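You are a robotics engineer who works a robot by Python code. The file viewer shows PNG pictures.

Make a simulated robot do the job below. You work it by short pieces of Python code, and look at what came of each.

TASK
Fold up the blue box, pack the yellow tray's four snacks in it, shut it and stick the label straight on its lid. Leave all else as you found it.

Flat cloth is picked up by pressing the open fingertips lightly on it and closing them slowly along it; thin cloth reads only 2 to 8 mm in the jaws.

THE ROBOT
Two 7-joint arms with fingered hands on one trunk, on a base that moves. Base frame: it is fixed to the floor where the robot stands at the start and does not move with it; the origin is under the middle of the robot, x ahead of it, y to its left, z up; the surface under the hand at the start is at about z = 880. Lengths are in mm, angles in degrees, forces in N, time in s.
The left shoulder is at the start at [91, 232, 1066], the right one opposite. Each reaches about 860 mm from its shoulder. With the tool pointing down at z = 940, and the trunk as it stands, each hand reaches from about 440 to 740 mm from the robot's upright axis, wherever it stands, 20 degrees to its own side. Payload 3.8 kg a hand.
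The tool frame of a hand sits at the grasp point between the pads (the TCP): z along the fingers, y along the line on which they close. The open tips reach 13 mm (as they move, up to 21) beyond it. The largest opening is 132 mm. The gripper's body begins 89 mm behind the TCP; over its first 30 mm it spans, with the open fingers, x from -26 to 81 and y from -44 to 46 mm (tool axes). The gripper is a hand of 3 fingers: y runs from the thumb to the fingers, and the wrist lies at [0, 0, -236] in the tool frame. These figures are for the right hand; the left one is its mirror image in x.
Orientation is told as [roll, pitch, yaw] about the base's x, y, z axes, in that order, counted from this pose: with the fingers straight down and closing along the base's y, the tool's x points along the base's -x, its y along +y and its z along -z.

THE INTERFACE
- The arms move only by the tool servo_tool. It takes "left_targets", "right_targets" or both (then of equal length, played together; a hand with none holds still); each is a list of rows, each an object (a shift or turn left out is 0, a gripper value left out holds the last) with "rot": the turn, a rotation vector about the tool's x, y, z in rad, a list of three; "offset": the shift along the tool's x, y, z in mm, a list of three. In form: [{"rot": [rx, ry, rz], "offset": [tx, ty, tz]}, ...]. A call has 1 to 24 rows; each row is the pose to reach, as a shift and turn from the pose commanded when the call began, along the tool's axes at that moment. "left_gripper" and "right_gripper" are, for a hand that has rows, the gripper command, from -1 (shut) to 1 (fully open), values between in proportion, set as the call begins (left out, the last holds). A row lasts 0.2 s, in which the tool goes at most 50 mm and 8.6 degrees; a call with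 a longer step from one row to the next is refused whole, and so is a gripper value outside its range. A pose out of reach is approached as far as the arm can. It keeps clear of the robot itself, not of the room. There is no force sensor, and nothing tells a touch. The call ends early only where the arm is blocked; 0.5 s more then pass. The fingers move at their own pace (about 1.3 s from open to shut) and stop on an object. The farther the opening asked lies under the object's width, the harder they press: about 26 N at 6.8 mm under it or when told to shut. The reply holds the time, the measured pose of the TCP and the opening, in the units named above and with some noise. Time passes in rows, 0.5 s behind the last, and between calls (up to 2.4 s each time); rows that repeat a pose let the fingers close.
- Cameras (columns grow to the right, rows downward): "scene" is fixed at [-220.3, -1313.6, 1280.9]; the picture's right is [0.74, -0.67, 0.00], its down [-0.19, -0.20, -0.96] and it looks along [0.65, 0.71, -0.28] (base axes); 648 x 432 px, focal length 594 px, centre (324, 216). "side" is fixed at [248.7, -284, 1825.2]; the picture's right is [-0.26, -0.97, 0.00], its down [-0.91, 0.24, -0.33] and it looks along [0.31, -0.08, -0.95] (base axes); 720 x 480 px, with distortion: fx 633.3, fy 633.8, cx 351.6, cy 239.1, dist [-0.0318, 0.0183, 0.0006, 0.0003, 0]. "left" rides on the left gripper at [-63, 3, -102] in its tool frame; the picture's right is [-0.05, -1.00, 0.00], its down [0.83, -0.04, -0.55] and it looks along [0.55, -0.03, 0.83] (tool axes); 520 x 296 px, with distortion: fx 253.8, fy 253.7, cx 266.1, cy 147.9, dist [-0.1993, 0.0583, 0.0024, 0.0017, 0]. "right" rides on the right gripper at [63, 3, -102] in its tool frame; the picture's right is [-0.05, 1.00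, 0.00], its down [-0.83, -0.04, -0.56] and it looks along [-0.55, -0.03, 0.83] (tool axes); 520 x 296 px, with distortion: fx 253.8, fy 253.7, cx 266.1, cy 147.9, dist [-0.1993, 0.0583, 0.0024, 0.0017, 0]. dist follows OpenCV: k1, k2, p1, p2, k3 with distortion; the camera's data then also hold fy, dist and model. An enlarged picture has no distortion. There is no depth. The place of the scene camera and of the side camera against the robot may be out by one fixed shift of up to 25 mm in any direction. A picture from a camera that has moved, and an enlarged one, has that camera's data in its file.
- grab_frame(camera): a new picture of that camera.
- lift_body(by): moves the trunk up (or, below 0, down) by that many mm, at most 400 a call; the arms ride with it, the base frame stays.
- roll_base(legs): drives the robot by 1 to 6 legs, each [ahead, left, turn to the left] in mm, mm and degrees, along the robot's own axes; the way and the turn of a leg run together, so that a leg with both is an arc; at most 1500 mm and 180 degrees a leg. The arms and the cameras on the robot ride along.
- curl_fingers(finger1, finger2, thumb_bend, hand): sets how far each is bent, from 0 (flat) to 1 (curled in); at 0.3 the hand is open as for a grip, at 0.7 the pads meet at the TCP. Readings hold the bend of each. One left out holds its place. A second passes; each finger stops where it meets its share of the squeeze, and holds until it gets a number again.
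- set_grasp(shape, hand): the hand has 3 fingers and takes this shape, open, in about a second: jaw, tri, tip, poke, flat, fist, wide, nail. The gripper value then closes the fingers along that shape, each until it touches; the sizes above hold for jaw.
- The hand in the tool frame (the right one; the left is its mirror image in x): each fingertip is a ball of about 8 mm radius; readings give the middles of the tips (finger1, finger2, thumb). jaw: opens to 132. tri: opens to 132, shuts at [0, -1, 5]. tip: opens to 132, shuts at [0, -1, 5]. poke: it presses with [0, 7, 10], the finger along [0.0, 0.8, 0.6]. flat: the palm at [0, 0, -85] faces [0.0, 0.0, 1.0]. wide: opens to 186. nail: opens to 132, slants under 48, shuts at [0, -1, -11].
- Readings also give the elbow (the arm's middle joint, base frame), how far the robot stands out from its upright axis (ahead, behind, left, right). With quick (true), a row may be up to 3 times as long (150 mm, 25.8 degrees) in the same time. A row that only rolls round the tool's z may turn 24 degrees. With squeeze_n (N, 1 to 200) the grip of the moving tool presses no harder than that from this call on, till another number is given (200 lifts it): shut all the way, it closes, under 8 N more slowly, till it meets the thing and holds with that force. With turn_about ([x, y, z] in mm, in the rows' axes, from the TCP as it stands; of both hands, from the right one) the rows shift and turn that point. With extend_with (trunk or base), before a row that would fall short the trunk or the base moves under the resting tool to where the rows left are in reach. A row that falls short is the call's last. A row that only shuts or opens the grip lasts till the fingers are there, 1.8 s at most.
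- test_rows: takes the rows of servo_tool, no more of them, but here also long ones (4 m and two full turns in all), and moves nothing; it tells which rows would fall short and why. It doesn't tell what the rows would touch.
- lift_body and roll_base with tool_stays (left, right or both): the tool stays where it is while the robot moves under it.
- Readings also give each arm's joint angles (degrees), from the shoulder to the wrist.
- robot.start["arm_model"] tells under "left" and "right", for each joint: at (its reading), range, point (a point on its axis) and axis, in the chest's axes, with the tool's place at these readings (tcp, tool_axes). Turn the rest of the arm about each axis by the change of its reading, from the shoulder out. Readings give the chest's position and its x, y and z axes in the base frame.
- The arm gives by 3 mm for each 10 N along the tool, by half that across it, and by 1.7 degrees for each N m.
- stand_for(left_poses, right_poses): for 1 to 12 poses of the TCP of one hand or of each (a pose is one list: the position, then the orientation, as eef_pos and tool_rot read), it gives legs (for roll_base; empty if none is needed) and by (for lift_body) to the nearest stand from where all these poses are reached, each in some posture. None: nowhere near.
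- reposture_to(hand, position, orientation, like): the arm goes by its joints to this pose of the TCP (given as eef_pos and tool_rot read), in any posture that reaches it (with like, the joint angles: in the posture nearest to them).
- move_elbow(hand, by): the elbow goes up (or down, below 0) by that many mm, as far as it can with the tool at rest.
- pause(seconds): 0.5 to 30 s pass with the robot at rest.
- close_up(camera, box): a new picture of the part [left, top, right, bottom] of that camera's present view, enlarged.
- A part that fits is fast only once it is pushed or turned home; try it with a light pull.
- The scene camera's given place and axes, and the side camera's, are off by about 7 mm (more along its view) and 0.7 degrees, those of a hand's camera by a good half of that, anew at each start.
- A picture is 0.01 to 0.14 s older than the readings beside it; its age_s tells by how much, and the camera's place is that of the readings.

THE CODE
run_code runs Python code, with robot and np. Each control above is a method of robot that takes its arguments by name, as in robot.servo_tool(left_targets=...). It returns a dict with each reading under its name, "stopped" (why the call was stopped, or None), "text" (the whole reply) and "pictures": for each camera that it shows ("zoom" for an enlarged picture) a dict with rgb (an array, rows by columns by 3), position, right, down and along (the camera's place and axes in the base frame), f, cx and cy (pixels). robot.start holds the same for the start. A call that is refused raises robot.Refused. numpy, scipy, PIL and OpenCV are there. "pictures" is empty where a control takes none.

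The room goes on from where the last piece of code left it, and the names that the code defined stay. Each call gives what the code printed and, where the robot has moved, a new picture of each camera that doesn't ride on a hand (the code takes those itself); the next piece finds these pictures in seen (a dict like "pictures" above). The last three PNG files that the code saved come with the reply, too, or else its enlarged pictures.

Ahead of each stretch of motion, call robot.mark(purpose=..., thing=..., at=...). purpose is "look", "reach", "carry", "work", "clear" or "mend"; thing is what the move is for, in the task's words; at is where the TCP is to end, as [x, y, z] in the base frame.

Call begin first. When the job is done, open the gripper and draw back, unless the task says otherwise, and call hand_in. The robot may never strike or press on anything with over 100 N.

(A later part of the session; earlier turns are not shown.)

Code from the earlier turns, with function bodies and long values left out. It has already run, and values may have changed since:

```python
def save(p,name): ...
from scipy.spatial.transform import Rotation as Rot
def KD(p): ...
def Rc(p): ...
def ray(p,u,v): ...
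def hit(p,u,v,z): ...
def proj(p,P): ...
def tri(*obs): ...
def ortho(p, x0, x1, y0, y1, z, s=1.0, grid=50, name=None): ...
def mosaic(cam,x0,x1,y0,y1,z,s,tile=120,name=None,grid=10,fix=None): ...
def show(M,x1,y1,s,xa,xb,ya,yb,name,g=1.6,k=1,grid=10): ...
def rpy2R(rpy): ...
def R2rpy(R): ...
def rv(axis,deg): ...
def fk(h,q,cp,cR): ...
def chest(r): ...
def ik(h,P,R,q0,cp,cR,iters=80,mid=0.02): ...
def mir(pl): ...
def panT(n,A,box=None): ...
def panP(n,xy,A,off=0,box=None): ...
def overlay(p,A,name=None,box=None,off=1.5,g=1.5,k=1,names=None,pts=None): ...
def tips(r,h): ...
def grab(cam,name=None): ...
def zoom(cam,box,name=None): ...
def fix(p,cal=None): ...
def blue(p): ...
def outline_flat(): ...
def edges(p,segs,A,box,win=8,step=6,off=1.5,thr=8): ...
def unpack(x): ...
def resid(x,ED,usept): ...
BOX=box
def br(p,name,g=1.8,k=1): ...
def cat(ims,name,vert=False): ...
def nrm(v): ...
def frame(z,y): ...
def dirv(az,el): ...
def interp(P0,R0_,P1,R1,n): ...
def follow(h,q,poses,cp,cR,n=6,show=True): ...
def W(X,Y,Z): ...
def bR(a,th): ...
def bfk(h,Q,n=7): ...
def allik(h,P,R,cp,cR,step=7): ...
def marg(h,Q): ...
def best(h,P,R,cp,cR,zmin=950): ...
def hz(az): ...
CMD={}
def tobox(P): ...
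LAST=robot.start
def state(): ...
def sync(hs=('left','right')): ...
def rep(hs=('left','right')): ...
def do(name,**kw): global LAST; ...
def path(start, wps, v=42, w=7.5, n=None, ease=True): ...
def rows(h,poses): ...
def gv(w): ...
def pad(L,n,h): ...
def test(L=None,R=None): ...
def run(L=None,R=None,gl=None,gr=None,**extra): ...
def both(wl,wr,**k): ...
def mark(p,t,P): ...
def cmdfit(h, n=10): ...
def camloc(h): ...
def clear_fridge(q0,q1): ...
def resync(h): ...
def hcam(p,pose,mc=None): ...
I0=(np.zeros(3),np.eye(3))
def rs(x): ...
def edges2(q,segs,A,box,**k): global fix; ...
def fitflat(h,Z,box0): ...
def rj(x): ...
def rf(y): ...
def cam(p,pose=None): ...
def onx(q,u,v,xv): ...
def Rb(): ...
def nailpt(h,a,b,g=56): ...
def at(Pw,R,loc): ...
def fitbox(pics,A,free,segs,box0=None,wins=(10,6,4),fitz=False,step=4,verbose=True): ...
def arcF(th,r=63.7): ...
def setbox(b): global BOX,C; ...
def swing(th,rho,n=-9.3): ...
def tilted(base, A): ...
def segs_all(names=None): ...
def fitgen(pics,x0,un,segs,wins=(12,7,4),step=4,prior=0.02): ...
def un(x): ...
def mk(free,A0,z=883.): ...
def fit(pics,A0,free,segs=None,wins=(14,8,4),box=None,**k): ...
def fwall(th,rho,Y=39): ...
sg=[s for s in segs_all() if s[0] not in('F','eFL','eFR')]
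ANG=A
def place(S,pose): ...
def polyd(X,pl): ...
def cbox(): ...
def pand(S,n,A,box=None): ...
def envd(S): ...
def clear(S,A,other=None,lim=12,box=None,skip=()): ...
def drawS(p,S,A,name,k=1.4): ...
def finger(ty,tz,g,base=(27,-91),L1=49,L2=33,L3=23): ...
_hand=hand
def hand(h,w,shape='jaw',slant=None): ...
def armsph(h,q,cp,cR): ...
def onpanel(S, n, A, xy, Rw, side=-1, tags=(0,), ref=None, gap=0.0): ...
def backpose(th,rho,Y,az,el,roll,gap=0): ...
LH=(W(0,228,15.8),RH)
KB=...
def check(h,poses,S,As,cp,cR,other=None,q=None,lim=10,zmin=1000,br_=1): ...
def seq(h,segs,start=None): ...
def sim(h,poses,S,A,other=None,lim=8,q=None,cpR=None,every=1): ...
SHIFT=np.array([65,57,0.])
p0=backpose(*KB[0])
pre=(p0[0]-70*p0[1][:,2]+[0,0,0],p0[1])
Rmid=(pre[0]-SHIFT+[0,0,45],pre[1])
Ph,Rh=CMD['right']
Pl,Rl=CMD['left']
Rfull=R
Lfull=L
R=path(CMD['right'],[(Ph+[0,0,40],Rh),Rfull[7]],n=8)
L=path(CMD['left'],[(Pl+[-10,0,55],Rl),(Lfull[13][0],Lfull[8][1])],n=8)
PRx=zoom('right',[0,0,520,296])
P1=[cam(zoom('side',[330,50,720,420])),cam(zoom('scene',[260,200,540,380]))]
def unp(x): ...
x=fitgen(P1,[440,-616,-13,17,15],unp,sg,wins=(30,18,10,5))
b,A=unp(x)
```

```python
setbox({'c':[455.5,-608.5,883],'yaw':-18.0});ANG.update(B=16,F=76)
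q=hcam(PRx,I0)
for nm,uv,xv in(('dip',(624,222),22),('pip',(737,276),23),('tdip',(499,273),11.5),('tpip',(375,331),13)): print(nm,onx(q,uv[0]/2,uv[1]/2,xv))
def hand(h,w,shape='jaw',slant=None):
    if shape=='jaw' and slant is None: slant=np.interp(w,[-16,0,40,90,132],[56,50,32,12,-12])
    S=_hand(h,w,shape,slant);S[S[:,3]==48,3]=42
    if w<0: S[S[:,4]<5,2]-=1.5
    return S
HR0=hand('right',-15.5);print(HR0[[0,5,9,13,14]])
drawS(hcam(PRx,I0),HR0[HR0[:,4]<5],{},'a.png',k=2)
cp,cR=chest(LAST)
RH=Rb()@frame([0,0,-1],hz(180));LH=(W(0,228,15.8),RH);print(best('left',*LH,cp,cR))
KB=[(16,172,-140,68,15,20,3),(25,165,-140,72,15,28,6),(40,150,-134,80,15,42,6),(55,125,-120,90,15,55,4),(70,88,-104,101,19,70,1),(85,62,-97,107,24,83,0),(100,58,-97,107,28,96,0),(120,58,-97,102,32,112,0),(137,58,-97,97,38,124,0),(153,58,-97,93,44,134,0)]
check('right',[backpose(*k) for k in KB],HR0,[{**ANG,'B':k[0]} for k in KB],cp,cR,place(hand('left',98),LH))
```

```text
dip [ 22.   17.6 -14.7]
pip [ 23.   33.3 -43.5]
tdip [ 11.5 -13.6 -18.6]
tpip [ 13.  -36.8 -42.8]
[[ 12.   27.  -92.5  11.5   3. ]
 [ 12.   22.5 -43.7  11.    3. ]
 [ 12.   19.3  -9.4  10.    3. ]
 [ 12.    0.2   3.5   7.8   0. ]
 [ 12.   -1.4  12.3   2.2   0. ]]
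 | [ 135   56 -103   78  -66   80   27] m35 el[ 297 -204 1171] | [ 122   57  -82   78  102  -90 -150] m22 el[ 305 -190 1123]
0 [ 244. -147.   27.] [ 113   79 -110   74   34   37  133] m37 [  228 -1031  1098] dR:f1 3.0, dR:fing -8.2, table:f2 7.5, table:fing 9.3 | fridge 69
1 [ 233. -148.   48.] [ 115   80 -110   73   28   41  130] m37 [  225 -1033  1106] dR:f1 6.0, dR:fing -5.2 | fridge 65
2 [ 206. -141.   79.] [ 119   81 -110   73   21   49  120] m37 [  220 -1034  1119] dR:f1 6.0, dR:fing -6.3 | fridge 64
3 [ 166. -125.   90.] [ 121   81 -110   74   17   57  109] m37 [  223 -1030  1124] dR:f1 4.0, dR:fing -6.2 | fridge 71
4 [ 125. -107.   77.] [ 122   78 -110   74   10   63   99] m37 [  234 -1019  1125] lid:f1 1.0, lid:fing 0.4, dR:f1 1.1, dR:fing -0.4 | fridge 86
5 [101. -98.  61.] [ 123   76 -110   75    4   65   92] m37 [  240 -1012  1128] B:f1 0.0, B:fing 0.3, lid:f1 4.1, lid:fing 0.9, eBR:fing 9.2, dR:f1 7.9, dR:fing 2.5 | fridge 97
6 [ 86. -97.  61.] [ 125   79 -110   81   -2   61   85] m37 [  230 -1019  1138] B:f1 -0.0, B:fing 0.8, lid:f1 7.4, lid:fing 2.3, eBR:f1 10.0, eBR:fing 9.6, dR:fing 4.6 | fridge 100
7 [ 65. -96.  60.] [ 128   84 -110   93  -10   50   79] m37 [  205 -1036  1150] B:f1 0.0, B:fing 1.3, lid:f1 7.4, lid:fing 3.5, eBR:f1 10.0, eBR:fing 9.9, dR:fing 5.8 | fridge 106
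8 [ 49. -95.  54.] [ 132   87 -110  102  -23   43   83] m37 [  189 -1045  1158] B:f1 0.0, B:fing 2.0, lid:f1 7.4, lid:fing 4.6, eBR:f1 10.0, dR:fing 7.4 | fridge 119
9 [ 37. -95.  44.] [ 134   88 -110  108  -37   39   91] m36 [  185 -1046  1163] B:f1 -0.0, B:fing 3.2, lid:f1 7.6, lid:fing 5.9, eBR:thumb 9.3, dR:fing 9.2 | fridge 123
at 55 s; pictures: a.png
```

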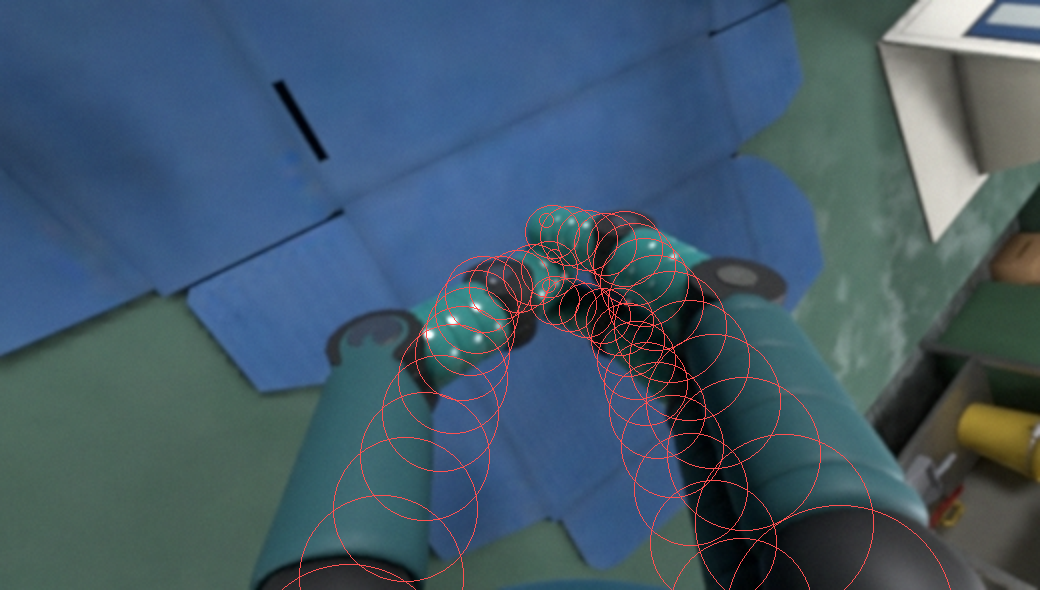

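```python
def finger(ty,tz,g,base=(30,-92),L1=48.6,L2=33,L3=24):
    g=np.radians(g);T=np.array([ty,tz]);D=T-L3*np.array([-np.sin(g),np.cos(g)]);B=np.array(base,float)
    d=np.linalg.norm(D-B);u=(D-B)/d;a=min((L1**2-L2**2+d*d)/(2*d),L1);hh=np.sqrt(max(L1**2-a*a,0))
    return B,B+a*u+hh*np.array([u[1],-u[0]]),D,T
def hand(h,w,shape='jaw',slant=None):
    if shape=='jaw' and slant is None: slant=np.interp(w,[-16,0,40,90,132],[44,39,27,12,-10])
    S=_hand(h,w,shape,slant);S[S[:,3]==48,3]=42
    if w<0: S[S[:,4]<5,2]-=1.5
    return S
HR0=hand('right',-15.5);print(HR0[[0,5,9,13,14]],hand('right',90)[[0,5,9,13]],hand('right',36,'nail')[[0,5,9,13]])
p0=backpose(*KB[0]);pre=(p0[0]-48*p0[1][:,2]+[0,0,-5],p0[1])
Ph,Rh=CMD['right']
R=path(CMD['right'],[(W(200,-205,85),interp(Ph,Rh,*pre,4)[2][1]),pre])
L=seq('left',[([(W(3,228,68),RH)],dict(n=4)),([(W(2,228,21),RH)],dict(n=5))])
sim('right',R,HR0,ANG,every=4);sim('left',L,hand('left',98),ANG,every=4)
test(L,R)
mark('reach','blue box back wall',pre[0])
run(L,R,gl=98);rep()
P1=[cam(zoom('side',[330,50,720,420])),cam(zoom('scene',[260,180,540,380]))]
x=fitgen(P1,[*BOX['c'][:2],BOX['yaw'],16,1],unp,sg,wins=(20,10,5));b,A=unp(x)
for q_,nm in zip(P1,('a.png','b.png')): overlay(q_,A,nm,k=1.4,box=b)
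```

```text
[[ 12.   30.  -93.5  11.5   3. ]
 [ 12.   27.8 -45.   11.    3. ]
 [ 12.   16.9 -13.8  10.    3. ]
 [ 12.    0.2   3.5   7.8   0. ]
 [ 12.    0.4  12.4   2.2   0. ]] [[ 12.   30.  -92.   11.5   3. ]
 [ 12.   56.8 -51.5  11.    3. ]
 [ 12.   58.  -18.5  10.    3. ]
 [ 12.   53.    5.    7.8   0. ]] [[ 12.   30.  -92.   11.5   3. ]
 [ 12.   60.4 -54.1  11.    3. ]
 [ 12.   45.9 -24.4  10.    3. ]
 [ 12.   26.  -11.    7.8   0. ]]
r 0 [124. -82.  97.] [131  68 -97  69 -38  74 151]  
r 4 [ 163. -145.   91.] [ 125   80 -102   71  -19   62  151]  
r 8 [ 202. -204.   80.] [ 116   89 -103   74    2   51  149]  fridge:arm 29.5
r 11 [ 227. -190.   34.] [ 106   87 -100   78   24   38  138]  dR:f1 7.1
l 0 [-46. 187. 104.] [138  69 -87 106 -80  82  57]  
l 4 [  3. 228.  62.] [130  57 -87  74 -73  92  28]  
l 8 [  2. 228.  21.] [126  57 -87  77 -75  88  29]  iL:f1 3.7, table:f1 6.7
12 rows: every row is in reach
left fingertips at the last pose, as now bent (base frame): [[503.0, -371.0, 910.0], [496.0, -394.0, 911.0], [558.0, -402.0, 912.0]]
right fingertips at the last pose, as now bent (base frame): [[613.0, -852.0, 923.0], [615.0, -862.0, 902.0], [612.0, -857.0, 912.0]]
NOTE ["left joints allow a turn about the tool's z of: [200.0, -150.0]", "right joints allow a turn about the tool's z of: [40.0, -360.0]"]
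t 58.2 stopped None base [-76.9, -553.9, -0.0] chest [-31.5, -555.7, 1053.1]
left tcp [ 529.1 -393.1  901.2] rpy [ 0.1  0.  72.1] lag [ 1.2 -0.8  1.2] rotlag [0.  0.1 0.1] w 96.7 nail [0.4, 0.4, 0.41]
   q [131.  56. -96.  76. -70.  84.  27.] elbow [301.8, -201.2, 1156.3] tips [[-12.2, 57.2, 5.9], [12.1, 56.8, 5.2], [-0.1, -57.7, 4.4]] 
   tips in box [[-53.8, 239.7, 16.4], [-53.4, 215.4, 17.1], [61.1, 227.8, 17.7]]
right tcp [ 611.2 -860.3  914.3] rpy [ 51.9  65.3 -75.6] lag [-1.  -0.8  0.9] rotlag [ 0.1 -0.  -0.1] w 0.1 jaw [0.73, 0.73, 0.73]
   q [ 92.  87. -79.  79.  10.  35. 148.] elbow [181.0, -1069.2, 1066.0] tips [[11.9, 0.4, 3.2], [-11.9, -0.6, 3.3], [0.0, -1.8, 1.8]] 
   tips in box [[224.8, -184.4, 45.4], [229.2, -192.4, 23.4], [224.9, -189.3, 34.2]]
[213, 152] [ 460.7 -607.3  -20.4   14.7    1.5] rms 0.79
at 58 s; pictures: scene, side, a.png, b.png
```

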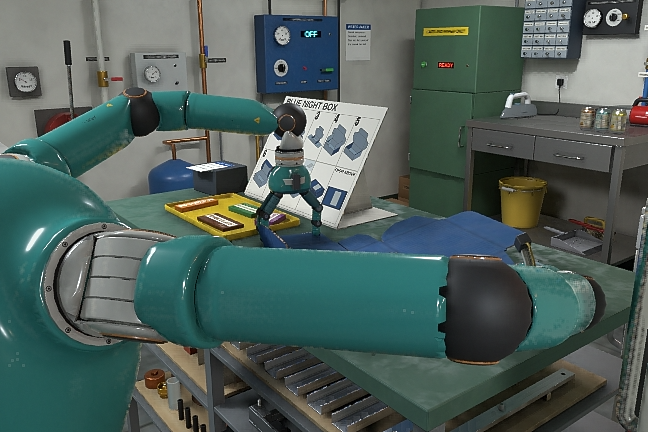

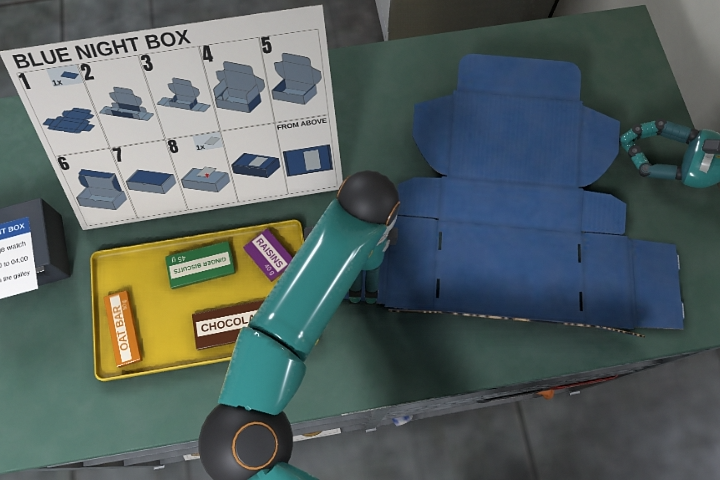

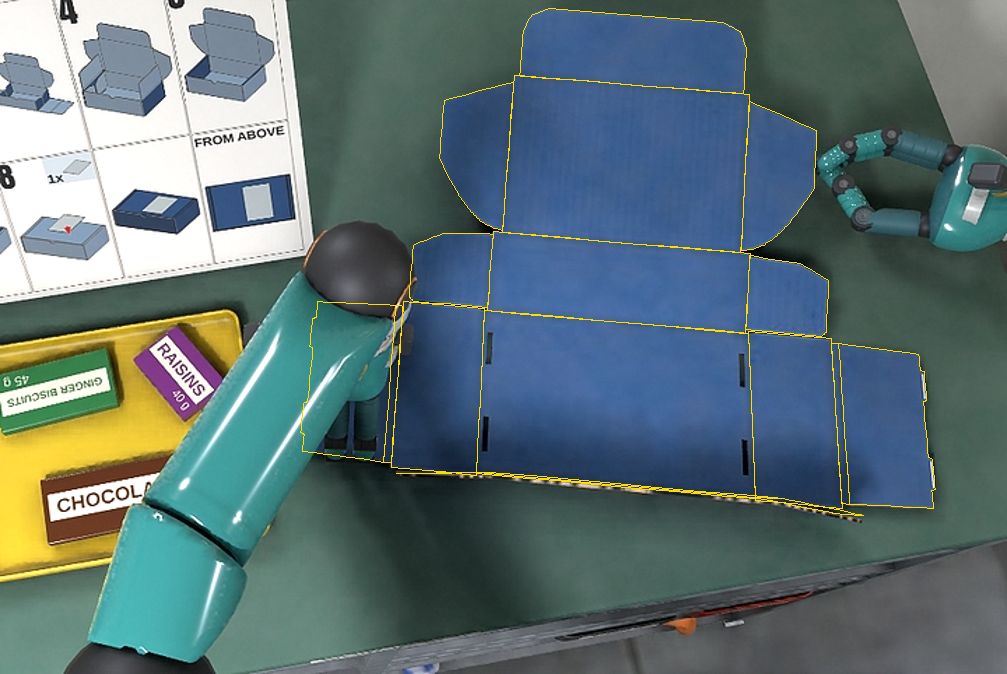

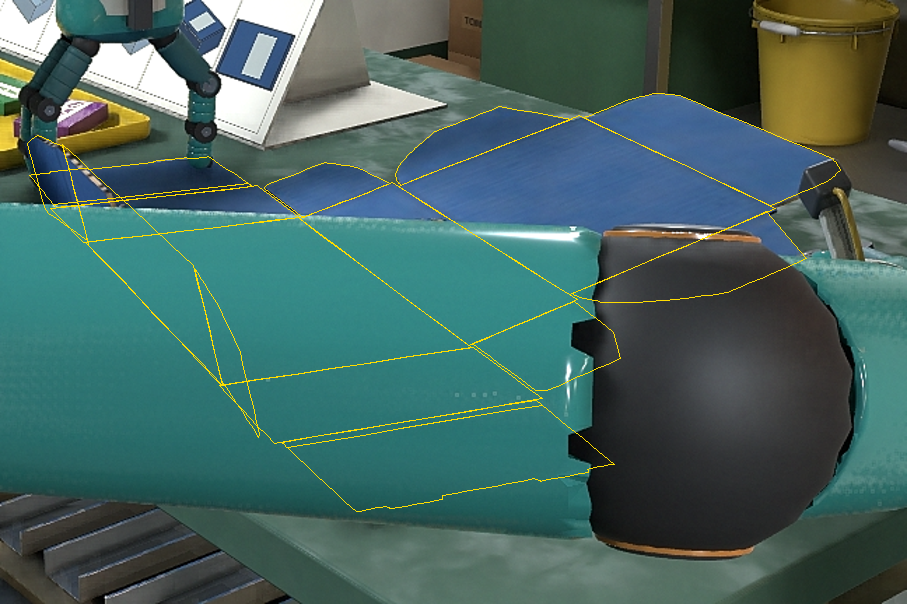

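```python
setbox({'c':[460.7,-607.3,883],'yaw':-20.4});ANG.update(B=15,F=75)
RH=Rb()@frame([0,0,-1],hz(180))
KB=[(15,178,-142,72,15,17,7),(25,168,-140,75,15,28,6),(40,150,-134,82,15,42,6),(55,125,-120,91,15,55,4),(70,88,-104,101,19,70,1),(85,60,-97,107,24,83,0),(100,57,-97,107,28,96,0),(120,57,-97,102,32,112,0),(137,57,-97,97,38,124,0),(153,57,-97,93,44,134,0)]
from scipy.interpolate import PchipInterpolator as PC
kb=PC([k[0] for k in KB],np.array(KB)[:,1:])
def bp(th): return backpose(th,*kb(th))
p0=bp(15);pre=(p0[0]-40*nrm(p0[1][:,2]*[1,1,0]),p0[1])
TH=[19,25,32,39,46,52,58,63,68,74,80,87,95,103,111,119,127,135,143,150,153]
Rins=path(CMD['right'],[pre],n=2);Rins+=path(pre,[p0],n=2)
Rf=[bp(t) for t in TH]
def steps(P,start): 
    P=[start]+P;return [(round(np.linalg.norm(b[0]-a[0])),round(np.degrees(Rot.from_matrix(a[1].T@b[1]).magnitude()),1)) for a,b in zip(P[:-1],P[1:])]
print(steps(Rins+Rf,CMD['right']))
LHp=place(hand('left',98),(W(0,228,16),RH))
sim('right',Rins+Rf,HR0,[ANG]*4+[{**ANG,'B':t} for t in TH],LHp,lim=5)
test(None,Rins+Rf[:20])
```

```text
[(8, np.float64(1.4)), (8, np.float64(1.4)), (20, np.float64(0.0)), (20, np.float64(0.0)), (13, np.float64(5.2)), (19, np.float64(7.6)), (20, np.float64(8.5)), (20, np.float64(8.3)), (20, np.float64(7.9)), (18, np.float64(6.7)), (18, np.float64(6.9)), (17, np.float64(6.3)), (16, np.float64(6.0)), (16, np.float64(6.1)), (14, np.float64(5.5)), (9, np.float64(5.6)), (8, np.float64(6.3)), (8, np.float64(6.0)), (8, np.float64(6.0)), (8, np.float64(5.9)), (8, np.float64(5.4)), (8, np.float64(5.2)), (8, np.float64(4.8)), (7, np.float64(3.9)), (3, np.float64(1.6))]
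r 0 [ 234. -185.   28.] [ 98  85 -89  75  16  39 145]  
r 1 [ 239. -187.   22.] [101  84 -95  72  20  42 143]  table:f2 1.9, table:fing 3.6
r 2 [ 245. -168.   22.] [104  81 -99  71  23  41 142]  dR:fing 2.8, table:f2 1.9, table:fing 3.6
r 3 [ 251. -149.   22.] [ 107   78 -102   69   25   40  141]  dR:fing -2.1, table:f2 1.9, table:fing 3.6
r 4 [ 246. -149.   33.] [ 109   79 -102   70   24   41  138]  dR:fing -4.6
r 5 [ 237. -147.   49.] [ 110   81 -102   72   20   42  134]  dR:fing -5.9
r 6 [ 223. -145.   65.] [ 110   82 -100   73   16   44  130]  dR:fing -6.4
r 7 [ 208. -141.   77.] [110  83 -97  74  12  47 127]  dR:fing -6.8
r 8 [ 191. -135.   86.] [109  83 -94  75   9  50 123]  dR:fing -7.0
r 9 [ 175. -129.   90.] [108  83 -91  76   6  52 119]  dR:f1 4.5, dR:fing -7.1
r 10 [ 158. -121.   90.] [107  83 -89  76   3  55 116]  dR:f1 3.4, dR:fing -5.0
r 11 [ 143. -115.   86.] [106  82 -87  77   0  57 113]  lid:f1 3.8, lid:fing 4.7, dR:f1 2.3, dR:fing -2.8
r 12 [ 130. -109.   80.] [106  81 -85  77  -3  59 111]  lid:f1 1.3, lid:fing 1.3, dR:f1 1.3, dR:fing -0.4
r 13 [ 117. -103.   72.] [105  80 -84  77  -7  61 108]  B:f1 3.7, lid:f1 0.6, lid:fing 0.5, dR:f1 1.4, dR:fing 0.4
r 14 [107. -99.  62.] [105  79 -83  77 -10  62 106]  B:f1 0.1, B:fing 0.4, lid:f1 1.8, lid:fing 0.4, dR:fing 1.5
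r 15 [ 99. -98.  59.] [105  79 -82  79 -14  62 103]  B:f1 0.0, B:fing 0.6, lid:fing 1.8, dR:fing 2.6
r 16 [ 91. -97.  60.] [105  80 -80  82 -18  61 101]  B:f1 0.0, B:fing 0.9, lid:fing 2.7, dR:fing 3.8
r 17 [ 83. -97.  61.] [105  82 -79  85 -21  59  99]  B:f1 0.0, B:fing 1.2, lid:fing 3.5, dR:fing 4.9
r 18 [ 74. -96.  61.] [104  84 -77  90 -24  56  96]  B:f1 -0.0, B:fing 1.5, lid:fing 4.0
r 19 [ 66. -96.  60.] [103  86 -76  95 -28  52  95]  B:f1 0.0, B:fing 1.7, lid:fing 4.4
r 20 [ 59. -96.  58.] [104  87 -75  99 -33  49  96]  B:f1 -0.0, B:fing 2.0
r 21 [ 51. -96.  54.] [105  88 -76 103 -39  46  98]  B:f1 -0.0, B:fing 2.3
r 22 [ 45. -95.  50.] [106  89 -76 106 -45  45 102]  B:f1 0.0, B:fing 2.7
r 23 [ 39. -95.  45.] [107  89 -76 109 -51  45 105]  B:f1 -0.0, B:fing 3.1
r 24 [ 37. -95.  43.] [107  89 -76 110 -54  45 107]  B:f1 -0.0, B:fing 3.3
24 rows: every row is in reach
right fingertips at the last pose, as now bent (base frame): [[454.0, -709.0, 917.0], [476.0, -706.0, 926.0], [466.0, -710.0, 921.0]]
at 58 s; pictures: scene, side
```

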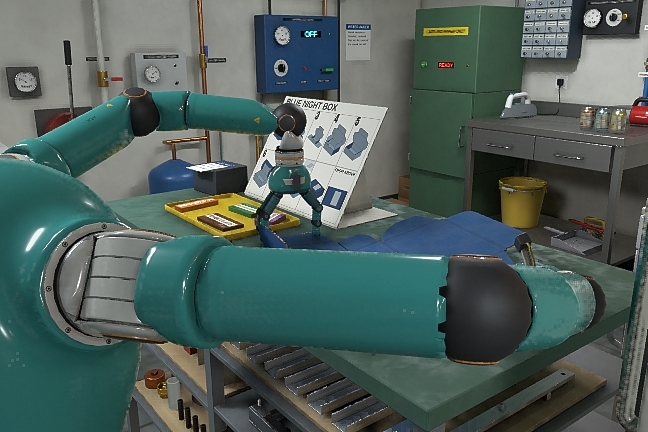

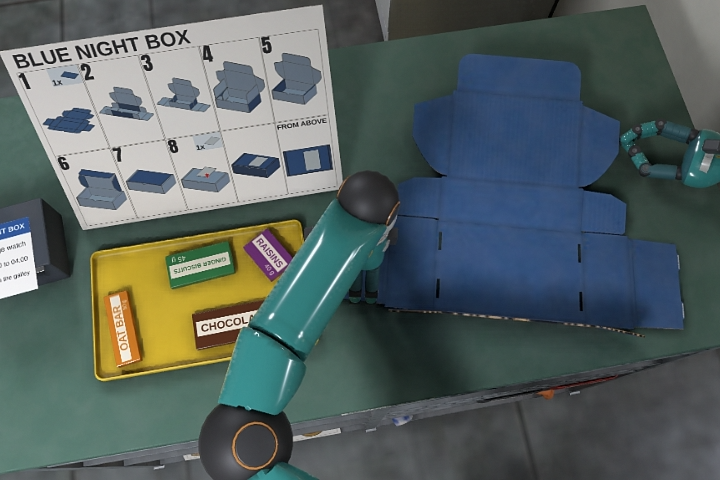

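```python
L=[(W(-2,228,23),RH),(W(0,228,16),RH),(W(0,228,8),RH)]
R=Rins+Rf[:7]
mark('work','blue box back wall',R[-1][0])
run(L,R);rep()
P1=[cam(zoom('side',[330,50,720,420])),cam(zoom('scene',[260,120,540,380]))]
for q_,nm in zip(P1,('a.png','b.png')): overlay(q_,{**ANG,'B':60},nm,k=1.4)
overlay(cam(zoom('right',[0,0,520,296]),state()['right']),{**ANG,'B':60},'c.png',k=2)
```

```text
NOTE ["left joints allow a turn about the tool's z of: [190.0, -160.0]", "right joints allow a turn about the tool's z of: [60.0, -320.0]"]
t 61.5 stopped None base [-76.9, -553.9, -0.0] chest [-32.0, -557.1, 1052.5]
left tcp [ 542.  -394.8  895.7] rpy [ 0.4  0.  69.3] lag [ 1.8 -1.2  8.7] rotlag [ 0.1  0.4 -0.3] w 98.3 nail [0.4, 0.4, 0.4]
   q [131.  54. -97.  72. -69.  84.  22.] elbow [306.0, -211.7, 1153.0] tips [[-12.2, 57.2, 5.9], [12.1, 56.8, 5.2], [-0.1, -57.7, 4.4]] 
   tips in box [[-55.0, 240.0, 11.2], [-54.8, 215.7, 11.9], [59.8, 227.3, 11.9]]
right tcp [ 566.3 -776.2  969.5] rpy [ 72.4  30.4 -26.4] lag [-0.1 -0.2  0.8] rotlag [ 0.1 -0.2  0.2] w 0.1 jaw [0.73, 0.73, 0.73]
   q [ 99.  82. -76.  76.  -4.  55. 121.] elbow [211.3, -1050.2, 1074.3] tips [[11.9, 0.4, 3.2], [-11.9, -0.6, 3.3], [0.0, -1.8, 1.8]] 
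   tips in box [[147.7, -117.2, 96.0], [167.6, -119.5, 83.1], [156.8, -120.2, 88.6]]
at 61 s; pictures: scene, side, a.png, b.png, c.png
```

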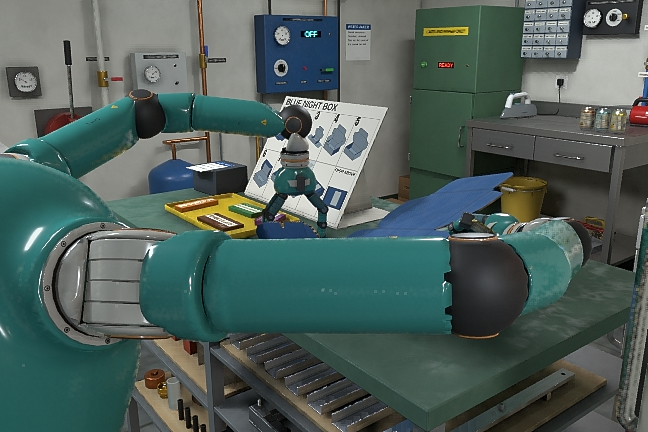

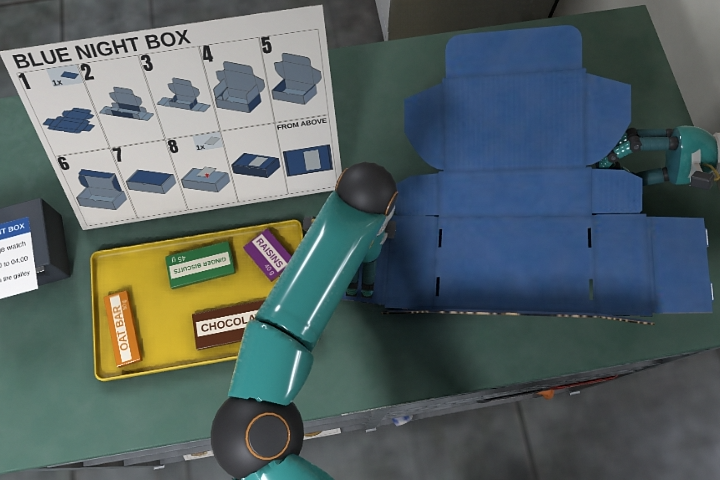

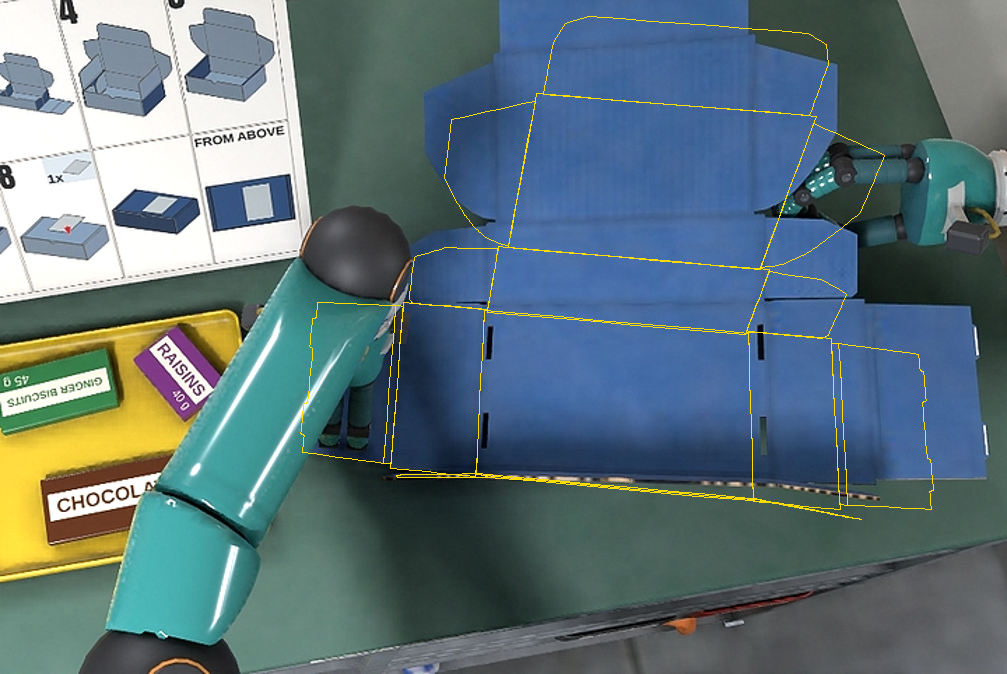

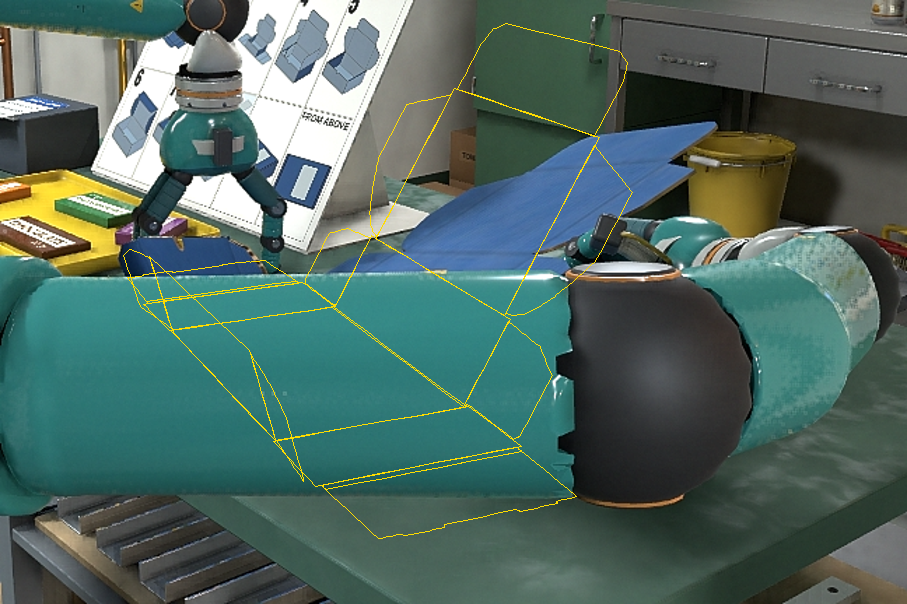

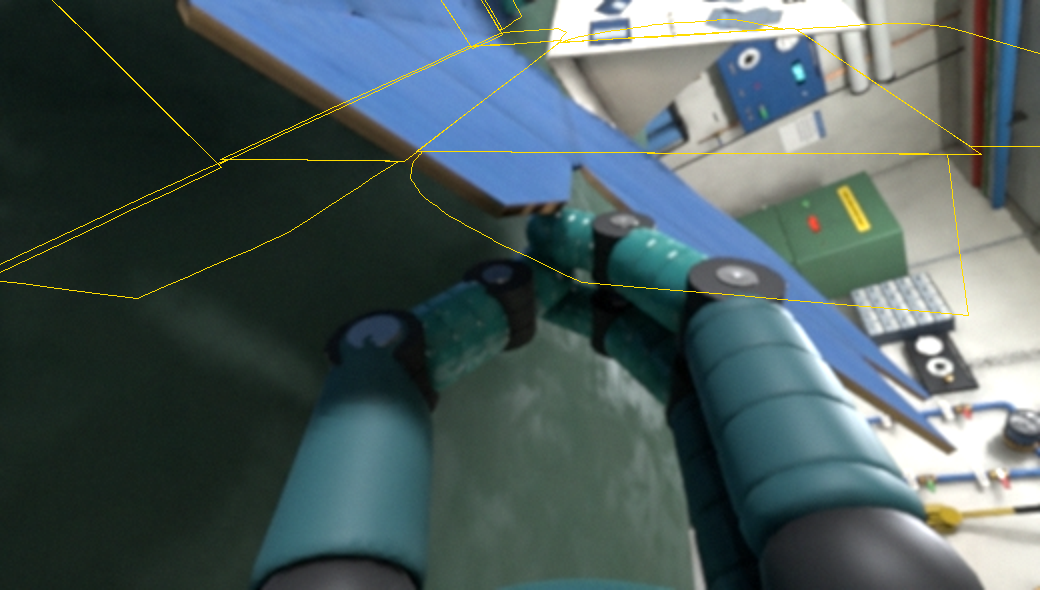

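```python
RH2=Rb()@frame(dirv(0,80),hz(270))
print(best('left',W(-45,0,16),RH2,*chest(LAST)))
R=[Rf[i] for i in(5,3,1,0)]
Pl,Rl=CMD['left']
L=[CMD['left']]*3+path(CMD['left'],[(W(0,228,40),RH),(W(-5,110,50),Rb()@frame(dirv(0,88),hz(235))),(W(-40,0,45),RH2)],w=8.3);L+=path(L[-1],[(W(-42,0,24),RH2)],n=2)
sim('left',L,hand('left',125),{**ANG,'B':20},every=4)
for th in(100,110,120,125): print(th,clear(place(hand('left',128),(W(-45,0,16),RH2)),{**ANG,'B':th},place(HR0,bp(th)),lim=15))
test(L,R)
```

```text
| [ 145   40 -103   99  -72   65  152] m20 el[ 300 -303 1216] | [135  41 -89  99  99 -76 -25] m35 el[ 319 -287 1168]
l 0 [  0. 228.   8.] [128  55 -93  73 -72  85  23]  iL:f2 -7.6, iL:fing -2.4, table:th -4.8, table:thumb 0.6
l 1 [  0. 228.   8.] [126  55 -91  73 -74  86  24]  iL:f2 -7.6, iL:fing -2.4, table:th -4.8, table:thumb 0.6
l 2 [  0. 228.   8.] [126  55 -89  73 -75  86  24]  iL:f2 -7.6, iL:fing -2.4, table:th -4.8, table:thumb 0.6
l 4 [ -1. 216.  41.] [128  54 -88  73 -73  90  31]  
l 6 [ -2. 181.  44.] [130  52 -88  76 -73  89  52]  eFL:f1 5.5
l 7 [ -3. 163.  45.] [130  51 -88  77 -73  88  63]  eFL:f1 5.4
l 8 [ -3. 146.  47.] [131  50 -87  78 -73  88  73]  F:f1 7.4
l 12 [-20.  62.  48.] [134  46 -87  88 -75  83 120]  
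l 16 [-41.  -0.  34.] [137  42 -89  97 -78  77 153]  
l 17 [-42.  -0.  24.] [136  41 -90  98 -79  76 154]  floor:f1 6.2
100 floor:f1 -1.8, floor:fing 3.4, F:f1 10.1, F:fing 9.9, table:f1 1.2, table:fing 6.4
110 floor:f1 -1.8, floor:fing 3.4, F:f1 10.1, F:fing 9.9, table:f1 1.2, table:fing 6.4
120 floor:f1 -1.8, floor:fing 3.4, F:f1 10.1, F:fing 9.9, lid:body 4.6, tuck:body -22.3, table:f1 1.2, table:fing 6.4
125 floor:f1 -1.8, floor:fing 3.4, F:f1 10.1, F:fing 9.9, lid:body -11.7, tuck:body -32.9, table:f1 1.2, table:fing 6.4
18 rows: every row is in reach
left fingertips at the last pose, as now bent (base frame): [[392.0, -642.0, 896.0], [414.0, -650.0, 900.0], [443.0, -538.0, 899.0]]
right fingertips at the last pose, as now bent (base frame): [[640.0, -825.0, 922.0], [643.0, -835.0, 901.0], [639.0, -830.0, 911.0]]
at 61 s; pictures: scene, side
```

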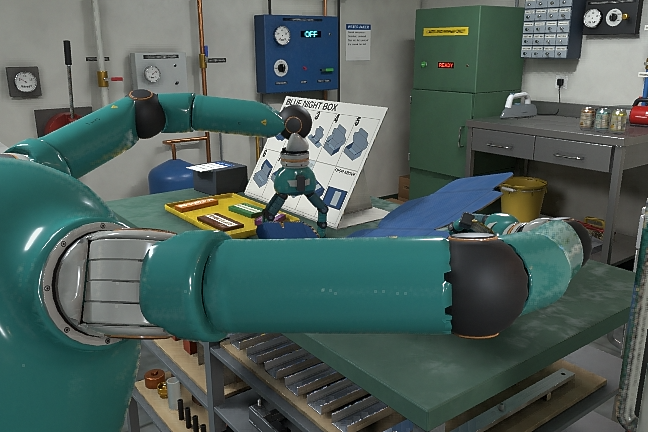

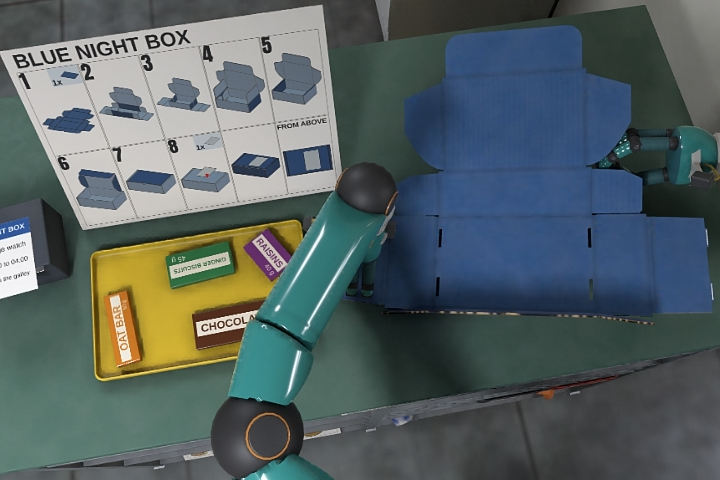

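```python
L=[CMD['left']]*3+path(CMD['left'],[(W(8,228,50),RH),(W(12,100,60),Rb()@frame(dirv(0,88),hz(235))),(W(-32,-22,50),RH2)],w=8.4);L+=path(L[-1],[(W(-38,-22,26),RH2)],n=2)
sim('left',L[3:],hand('left',98),{**ANG,'B':20},every=20,lim=12)
mark('mend','blue box floor',L[-1][0])
run(L,R);rep()
P1=[cam(zoom('side',[330,30,720,400])),cam(zoom('scene',[240,120,540,380]))]
def unp(x):
    A={**ANG,'B':x[3],'oL':x[5],'iL':x[6]};b=tilted({'c':np.array([x[0],x[1],883.]),'yaw':x[2]},{'B':x[4]});return b,A
x=fitgen(P1,[*BOX['c'][:2],BOX['yaw'],20,0,0,0],unp,sg,wins=(25,14,8,4));b,A=unp(x)
for q_,nm in zip(P1,('a.png','b.png')): overlay(q_,A,nm,k=1.4,box=b)
```

```text
l 0 [  4. 228.  28.] [129  54 -93  71 -71  87  22]  iL:f1 11.1
l 14 [-38. -22.  26.] [138  38 -91  95 -78  75 155]  floor:f1 6.8, table:f1 9.8
Traceback (most recent call last):
  File "code66", line 4, in <module>
    run(L,R);rep()
    ~~~^^^^^
  File "code23", line 35, in run
    r=do('servo_tool',**kw)
  File "code21", line 21, in do
    r=getattr(robot,name)(**kw)
Refused: row 2 steps farther than a row can; nothing moved
at 61 s; pictures: scene, side
```

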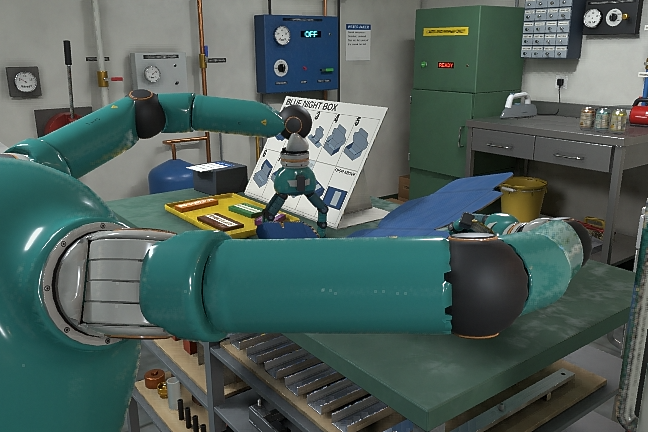

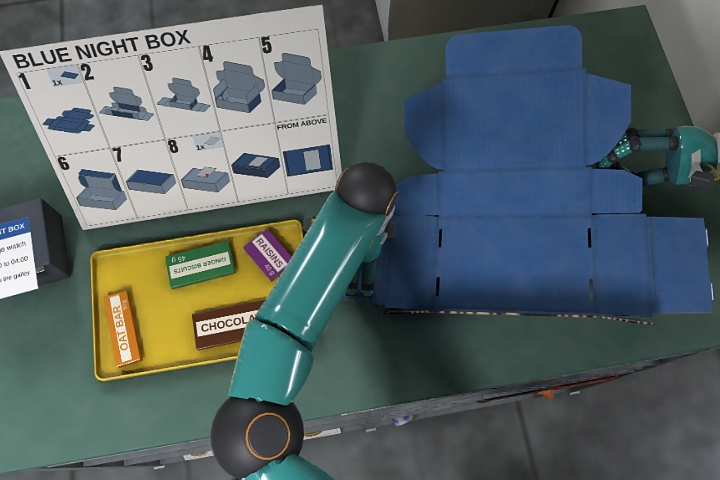

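```python
R=[Rf[i] for i in(5,4,3,2,1,0)]
L=[CMD['left']]*5+L[3:]
run(L,R);rep()
P1=[cam(zoom('side',[330,30,720,400])),cam(zoom('scene',[240,120,540,380]))]
def unp(x):
    A={**ANG,'B':x[3],'oL':x[5],'iL':x[6]};b=tilted({'c':np.array([x[0],x[1],883.]),'yaw':x[2]},{'B':x[4]});return b,A
x=fitgen(P1,[*BOX['c'][:2],BOX['yaw'],20,0,0,0],unp,sg,wins=(25,14,8,4));b,A=unp(x)
for q_,nm in zip(P1,('a.png','b.png')): overlay(q_,A,nm,k=1.4,box=b)
```

```text
NOTE ["left joints allow a turn about the tool's z of: [320.0, -40.0]", "right joints allow a turn about the tool's z of: [40.0, -360.0]"]
t 66.5 stopped None base [-76.8, -553.9, -0.0] chest [-31.0, -554.9, 1049.5]
left tcp [ 416.2 -616.1  904.2] rpy [ -0.1  10.  159.3] lag [-1.2 -1.4 -0.8] rotlag [ 0.1 -0.  -0.3] w 98.3 nail [0.4, 0.4, 0.4]
   q [ 150.   36. -106.   95.  -67.   64.  151.] elbow [293.8, -332.1, 1233.5] tips [[-12.2, 57.2, 5.9], [11.6, 57.1, 6.6], [-0.1, -57.7, 4.4]] 
   tips in box [[-49.9, -80.9, 17.2], [-26.4, -80.9, 20.6], [-37.7, 33.9, 20.9]]
right tcp [ 639.2 -833.   912.9] rpy [ 54.8  63.6 -69.4] lag [-0.3 -0.6  0.5] rotlag [ 0.1 -0.1  0.3] w 0.1 jaw [0.73, 0.73, 0.73]
   q [ 96.  80. -81.  71.   7.  39. 149.] elbow [214.7, -1045.5, 1053.4] tips [[11.9, 0.4, 3.2], [-11.9, -0.6, 3.3], [-1.0, -2.3, 1.3]] 
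   tips in box [[243.8, -142.4, 43.9], [249.8, -150.2, 22.2], [244.5, -148.1, 31.8]]
[273, 167] [ 459.9 -606.4  -20.9   18.7    0.1   -1.3    2.3] rms 0.86
at 67 s; pictures: scene, side, a.png, b.png
```

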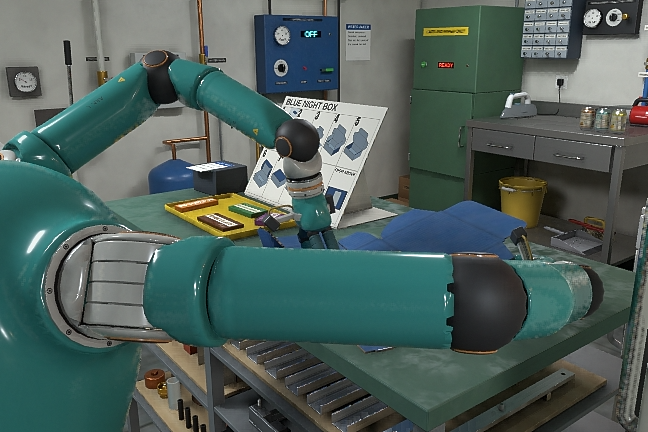

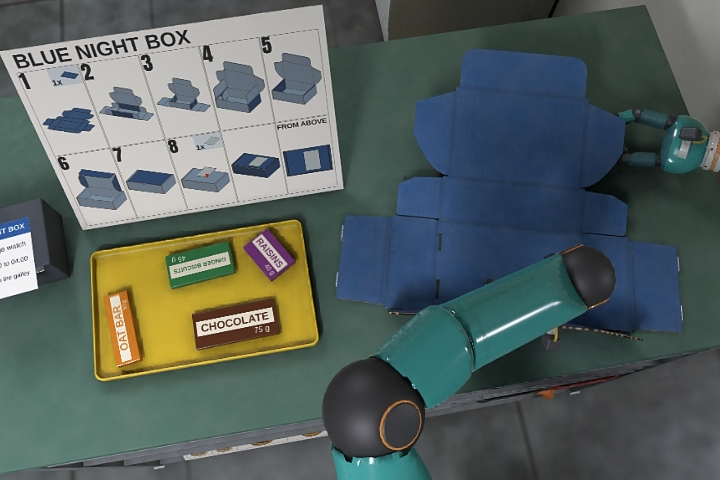

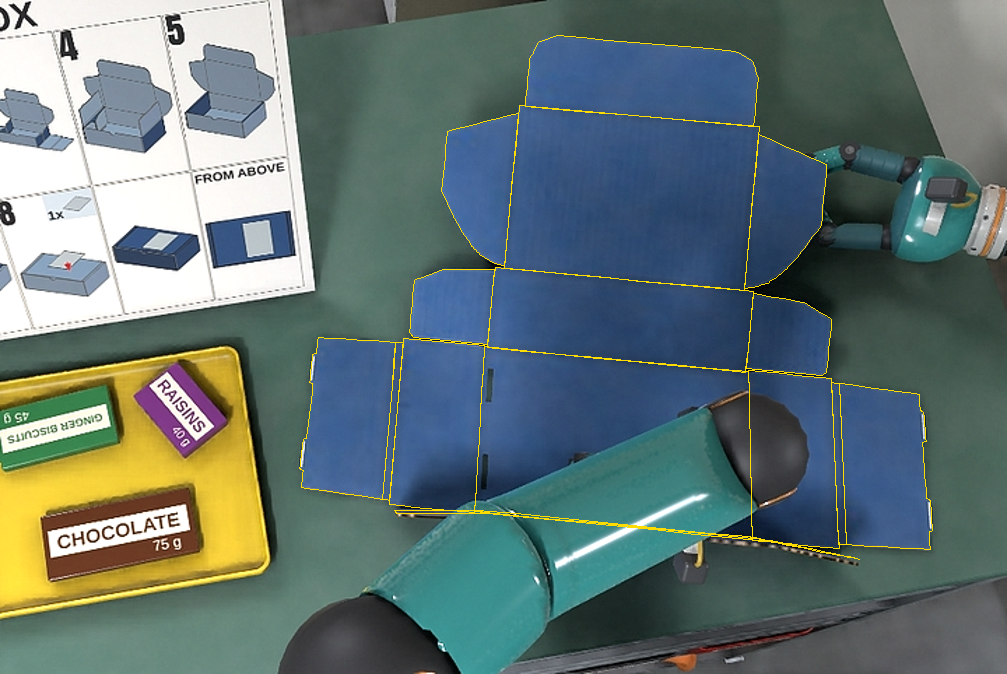

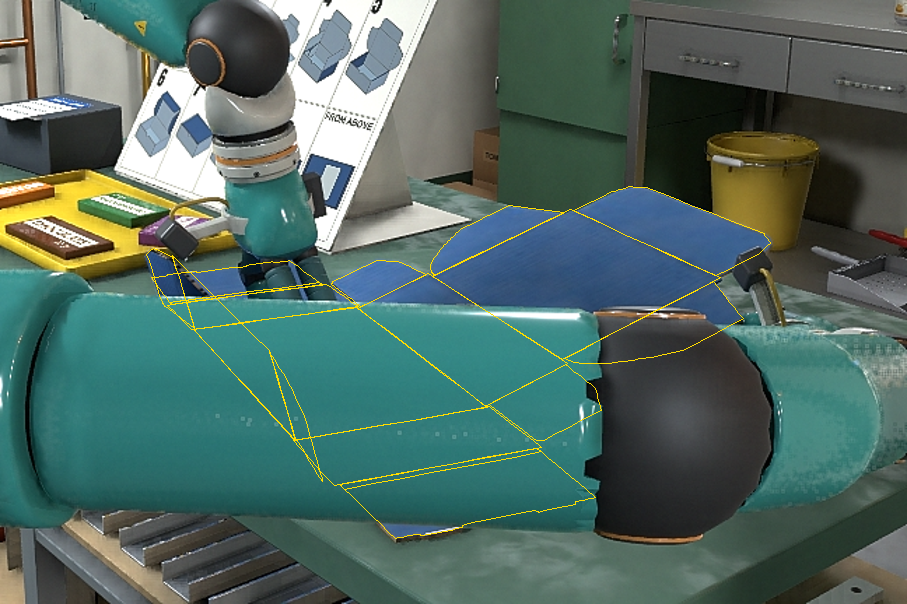

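```python
setbox({'c':[459.9,-606.4,883],'yaw':-20.9});ANG.update(B=19)
RH2=Rb()@frame(dirv(0,80),hz(270))
TH=[19,19,25,32,39,46,52,58,63,68,74,80,87,95,103,111,119]
R=[bp(t) for t in TH];L=[(W(-42,-22,18),RH2),(W(-42,-22,10),RH2)]
mark('work','blue box back wall',R[-1][0])
run(L,R);rep()
P1=[cam(zoom('side',[330,130,720,400])),cam(zoom('scene',[240,100,540,380]))]
for q_,nm in zip(P1,('a.png','b.png')): overlay(q_,{**ANG,'B':118},nm,k=1.4)
overlay(cam(zoom('right',[0,0,520,296]),state()['right']),{**ANG,'B':118},'c.png',k=2)
```

```text
NOTE ["left joints allow a turn about the tool's z of: [330.0, -40.0]", "right joints allow a turn about the tool's z of: [110.0, -290.0]"]
t 70.3 stopped None base [-76.8, -553.9, -0.0] chest [-32.3, -554.4, 1053.6]
left tcp [ 413.7 -613.8  898. ] rpy [  1.2  10.4 159.2] lag [ 0.9 -1.8  9. ] rotlag [-1.2  0.  -0.1] w 98.7 nail [0.4, 0.4, 0.4]
   q [ 148.   37. -106.   97.  -68.   61.  152.] elbow [294.0, -325.5, 1229.9] tips [[-12.2, 57.2, 5.9], [11.6, 57.1, 6.6], [-0.1, -57.7, 4.4]] 
   tips in box [[-51.6, -80.7, 12.2], [-28.0, -80.6, 15.8], [-39.7, 34.2, 13.5]]
right tcp [ 489.  -719.4  939.6] rpy [ 57.5 -11.4  -1.9] lag [1.4 0.5 0.9] rotlag [-0.1 -0.7 -0. ] w 0.1 jaw [0.73, 0.73, 0.73]
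   q [101.  86. -73.  96. -29.  51.  96.] elbow [196.2, -1059.4, 1094.1] tips [[11.9, 0.4, 3.2], [-11.9, -0.6, 3.3], [-1.0, -2.3, 1.3]] 
   tips in box [[55.8, -96.1, 56.9], [78.2, -88.9, 60.7], [69.0, -94.8, 58.2]]
at 70 s; pictures: scene, side, a.png, b.png, c.png
```

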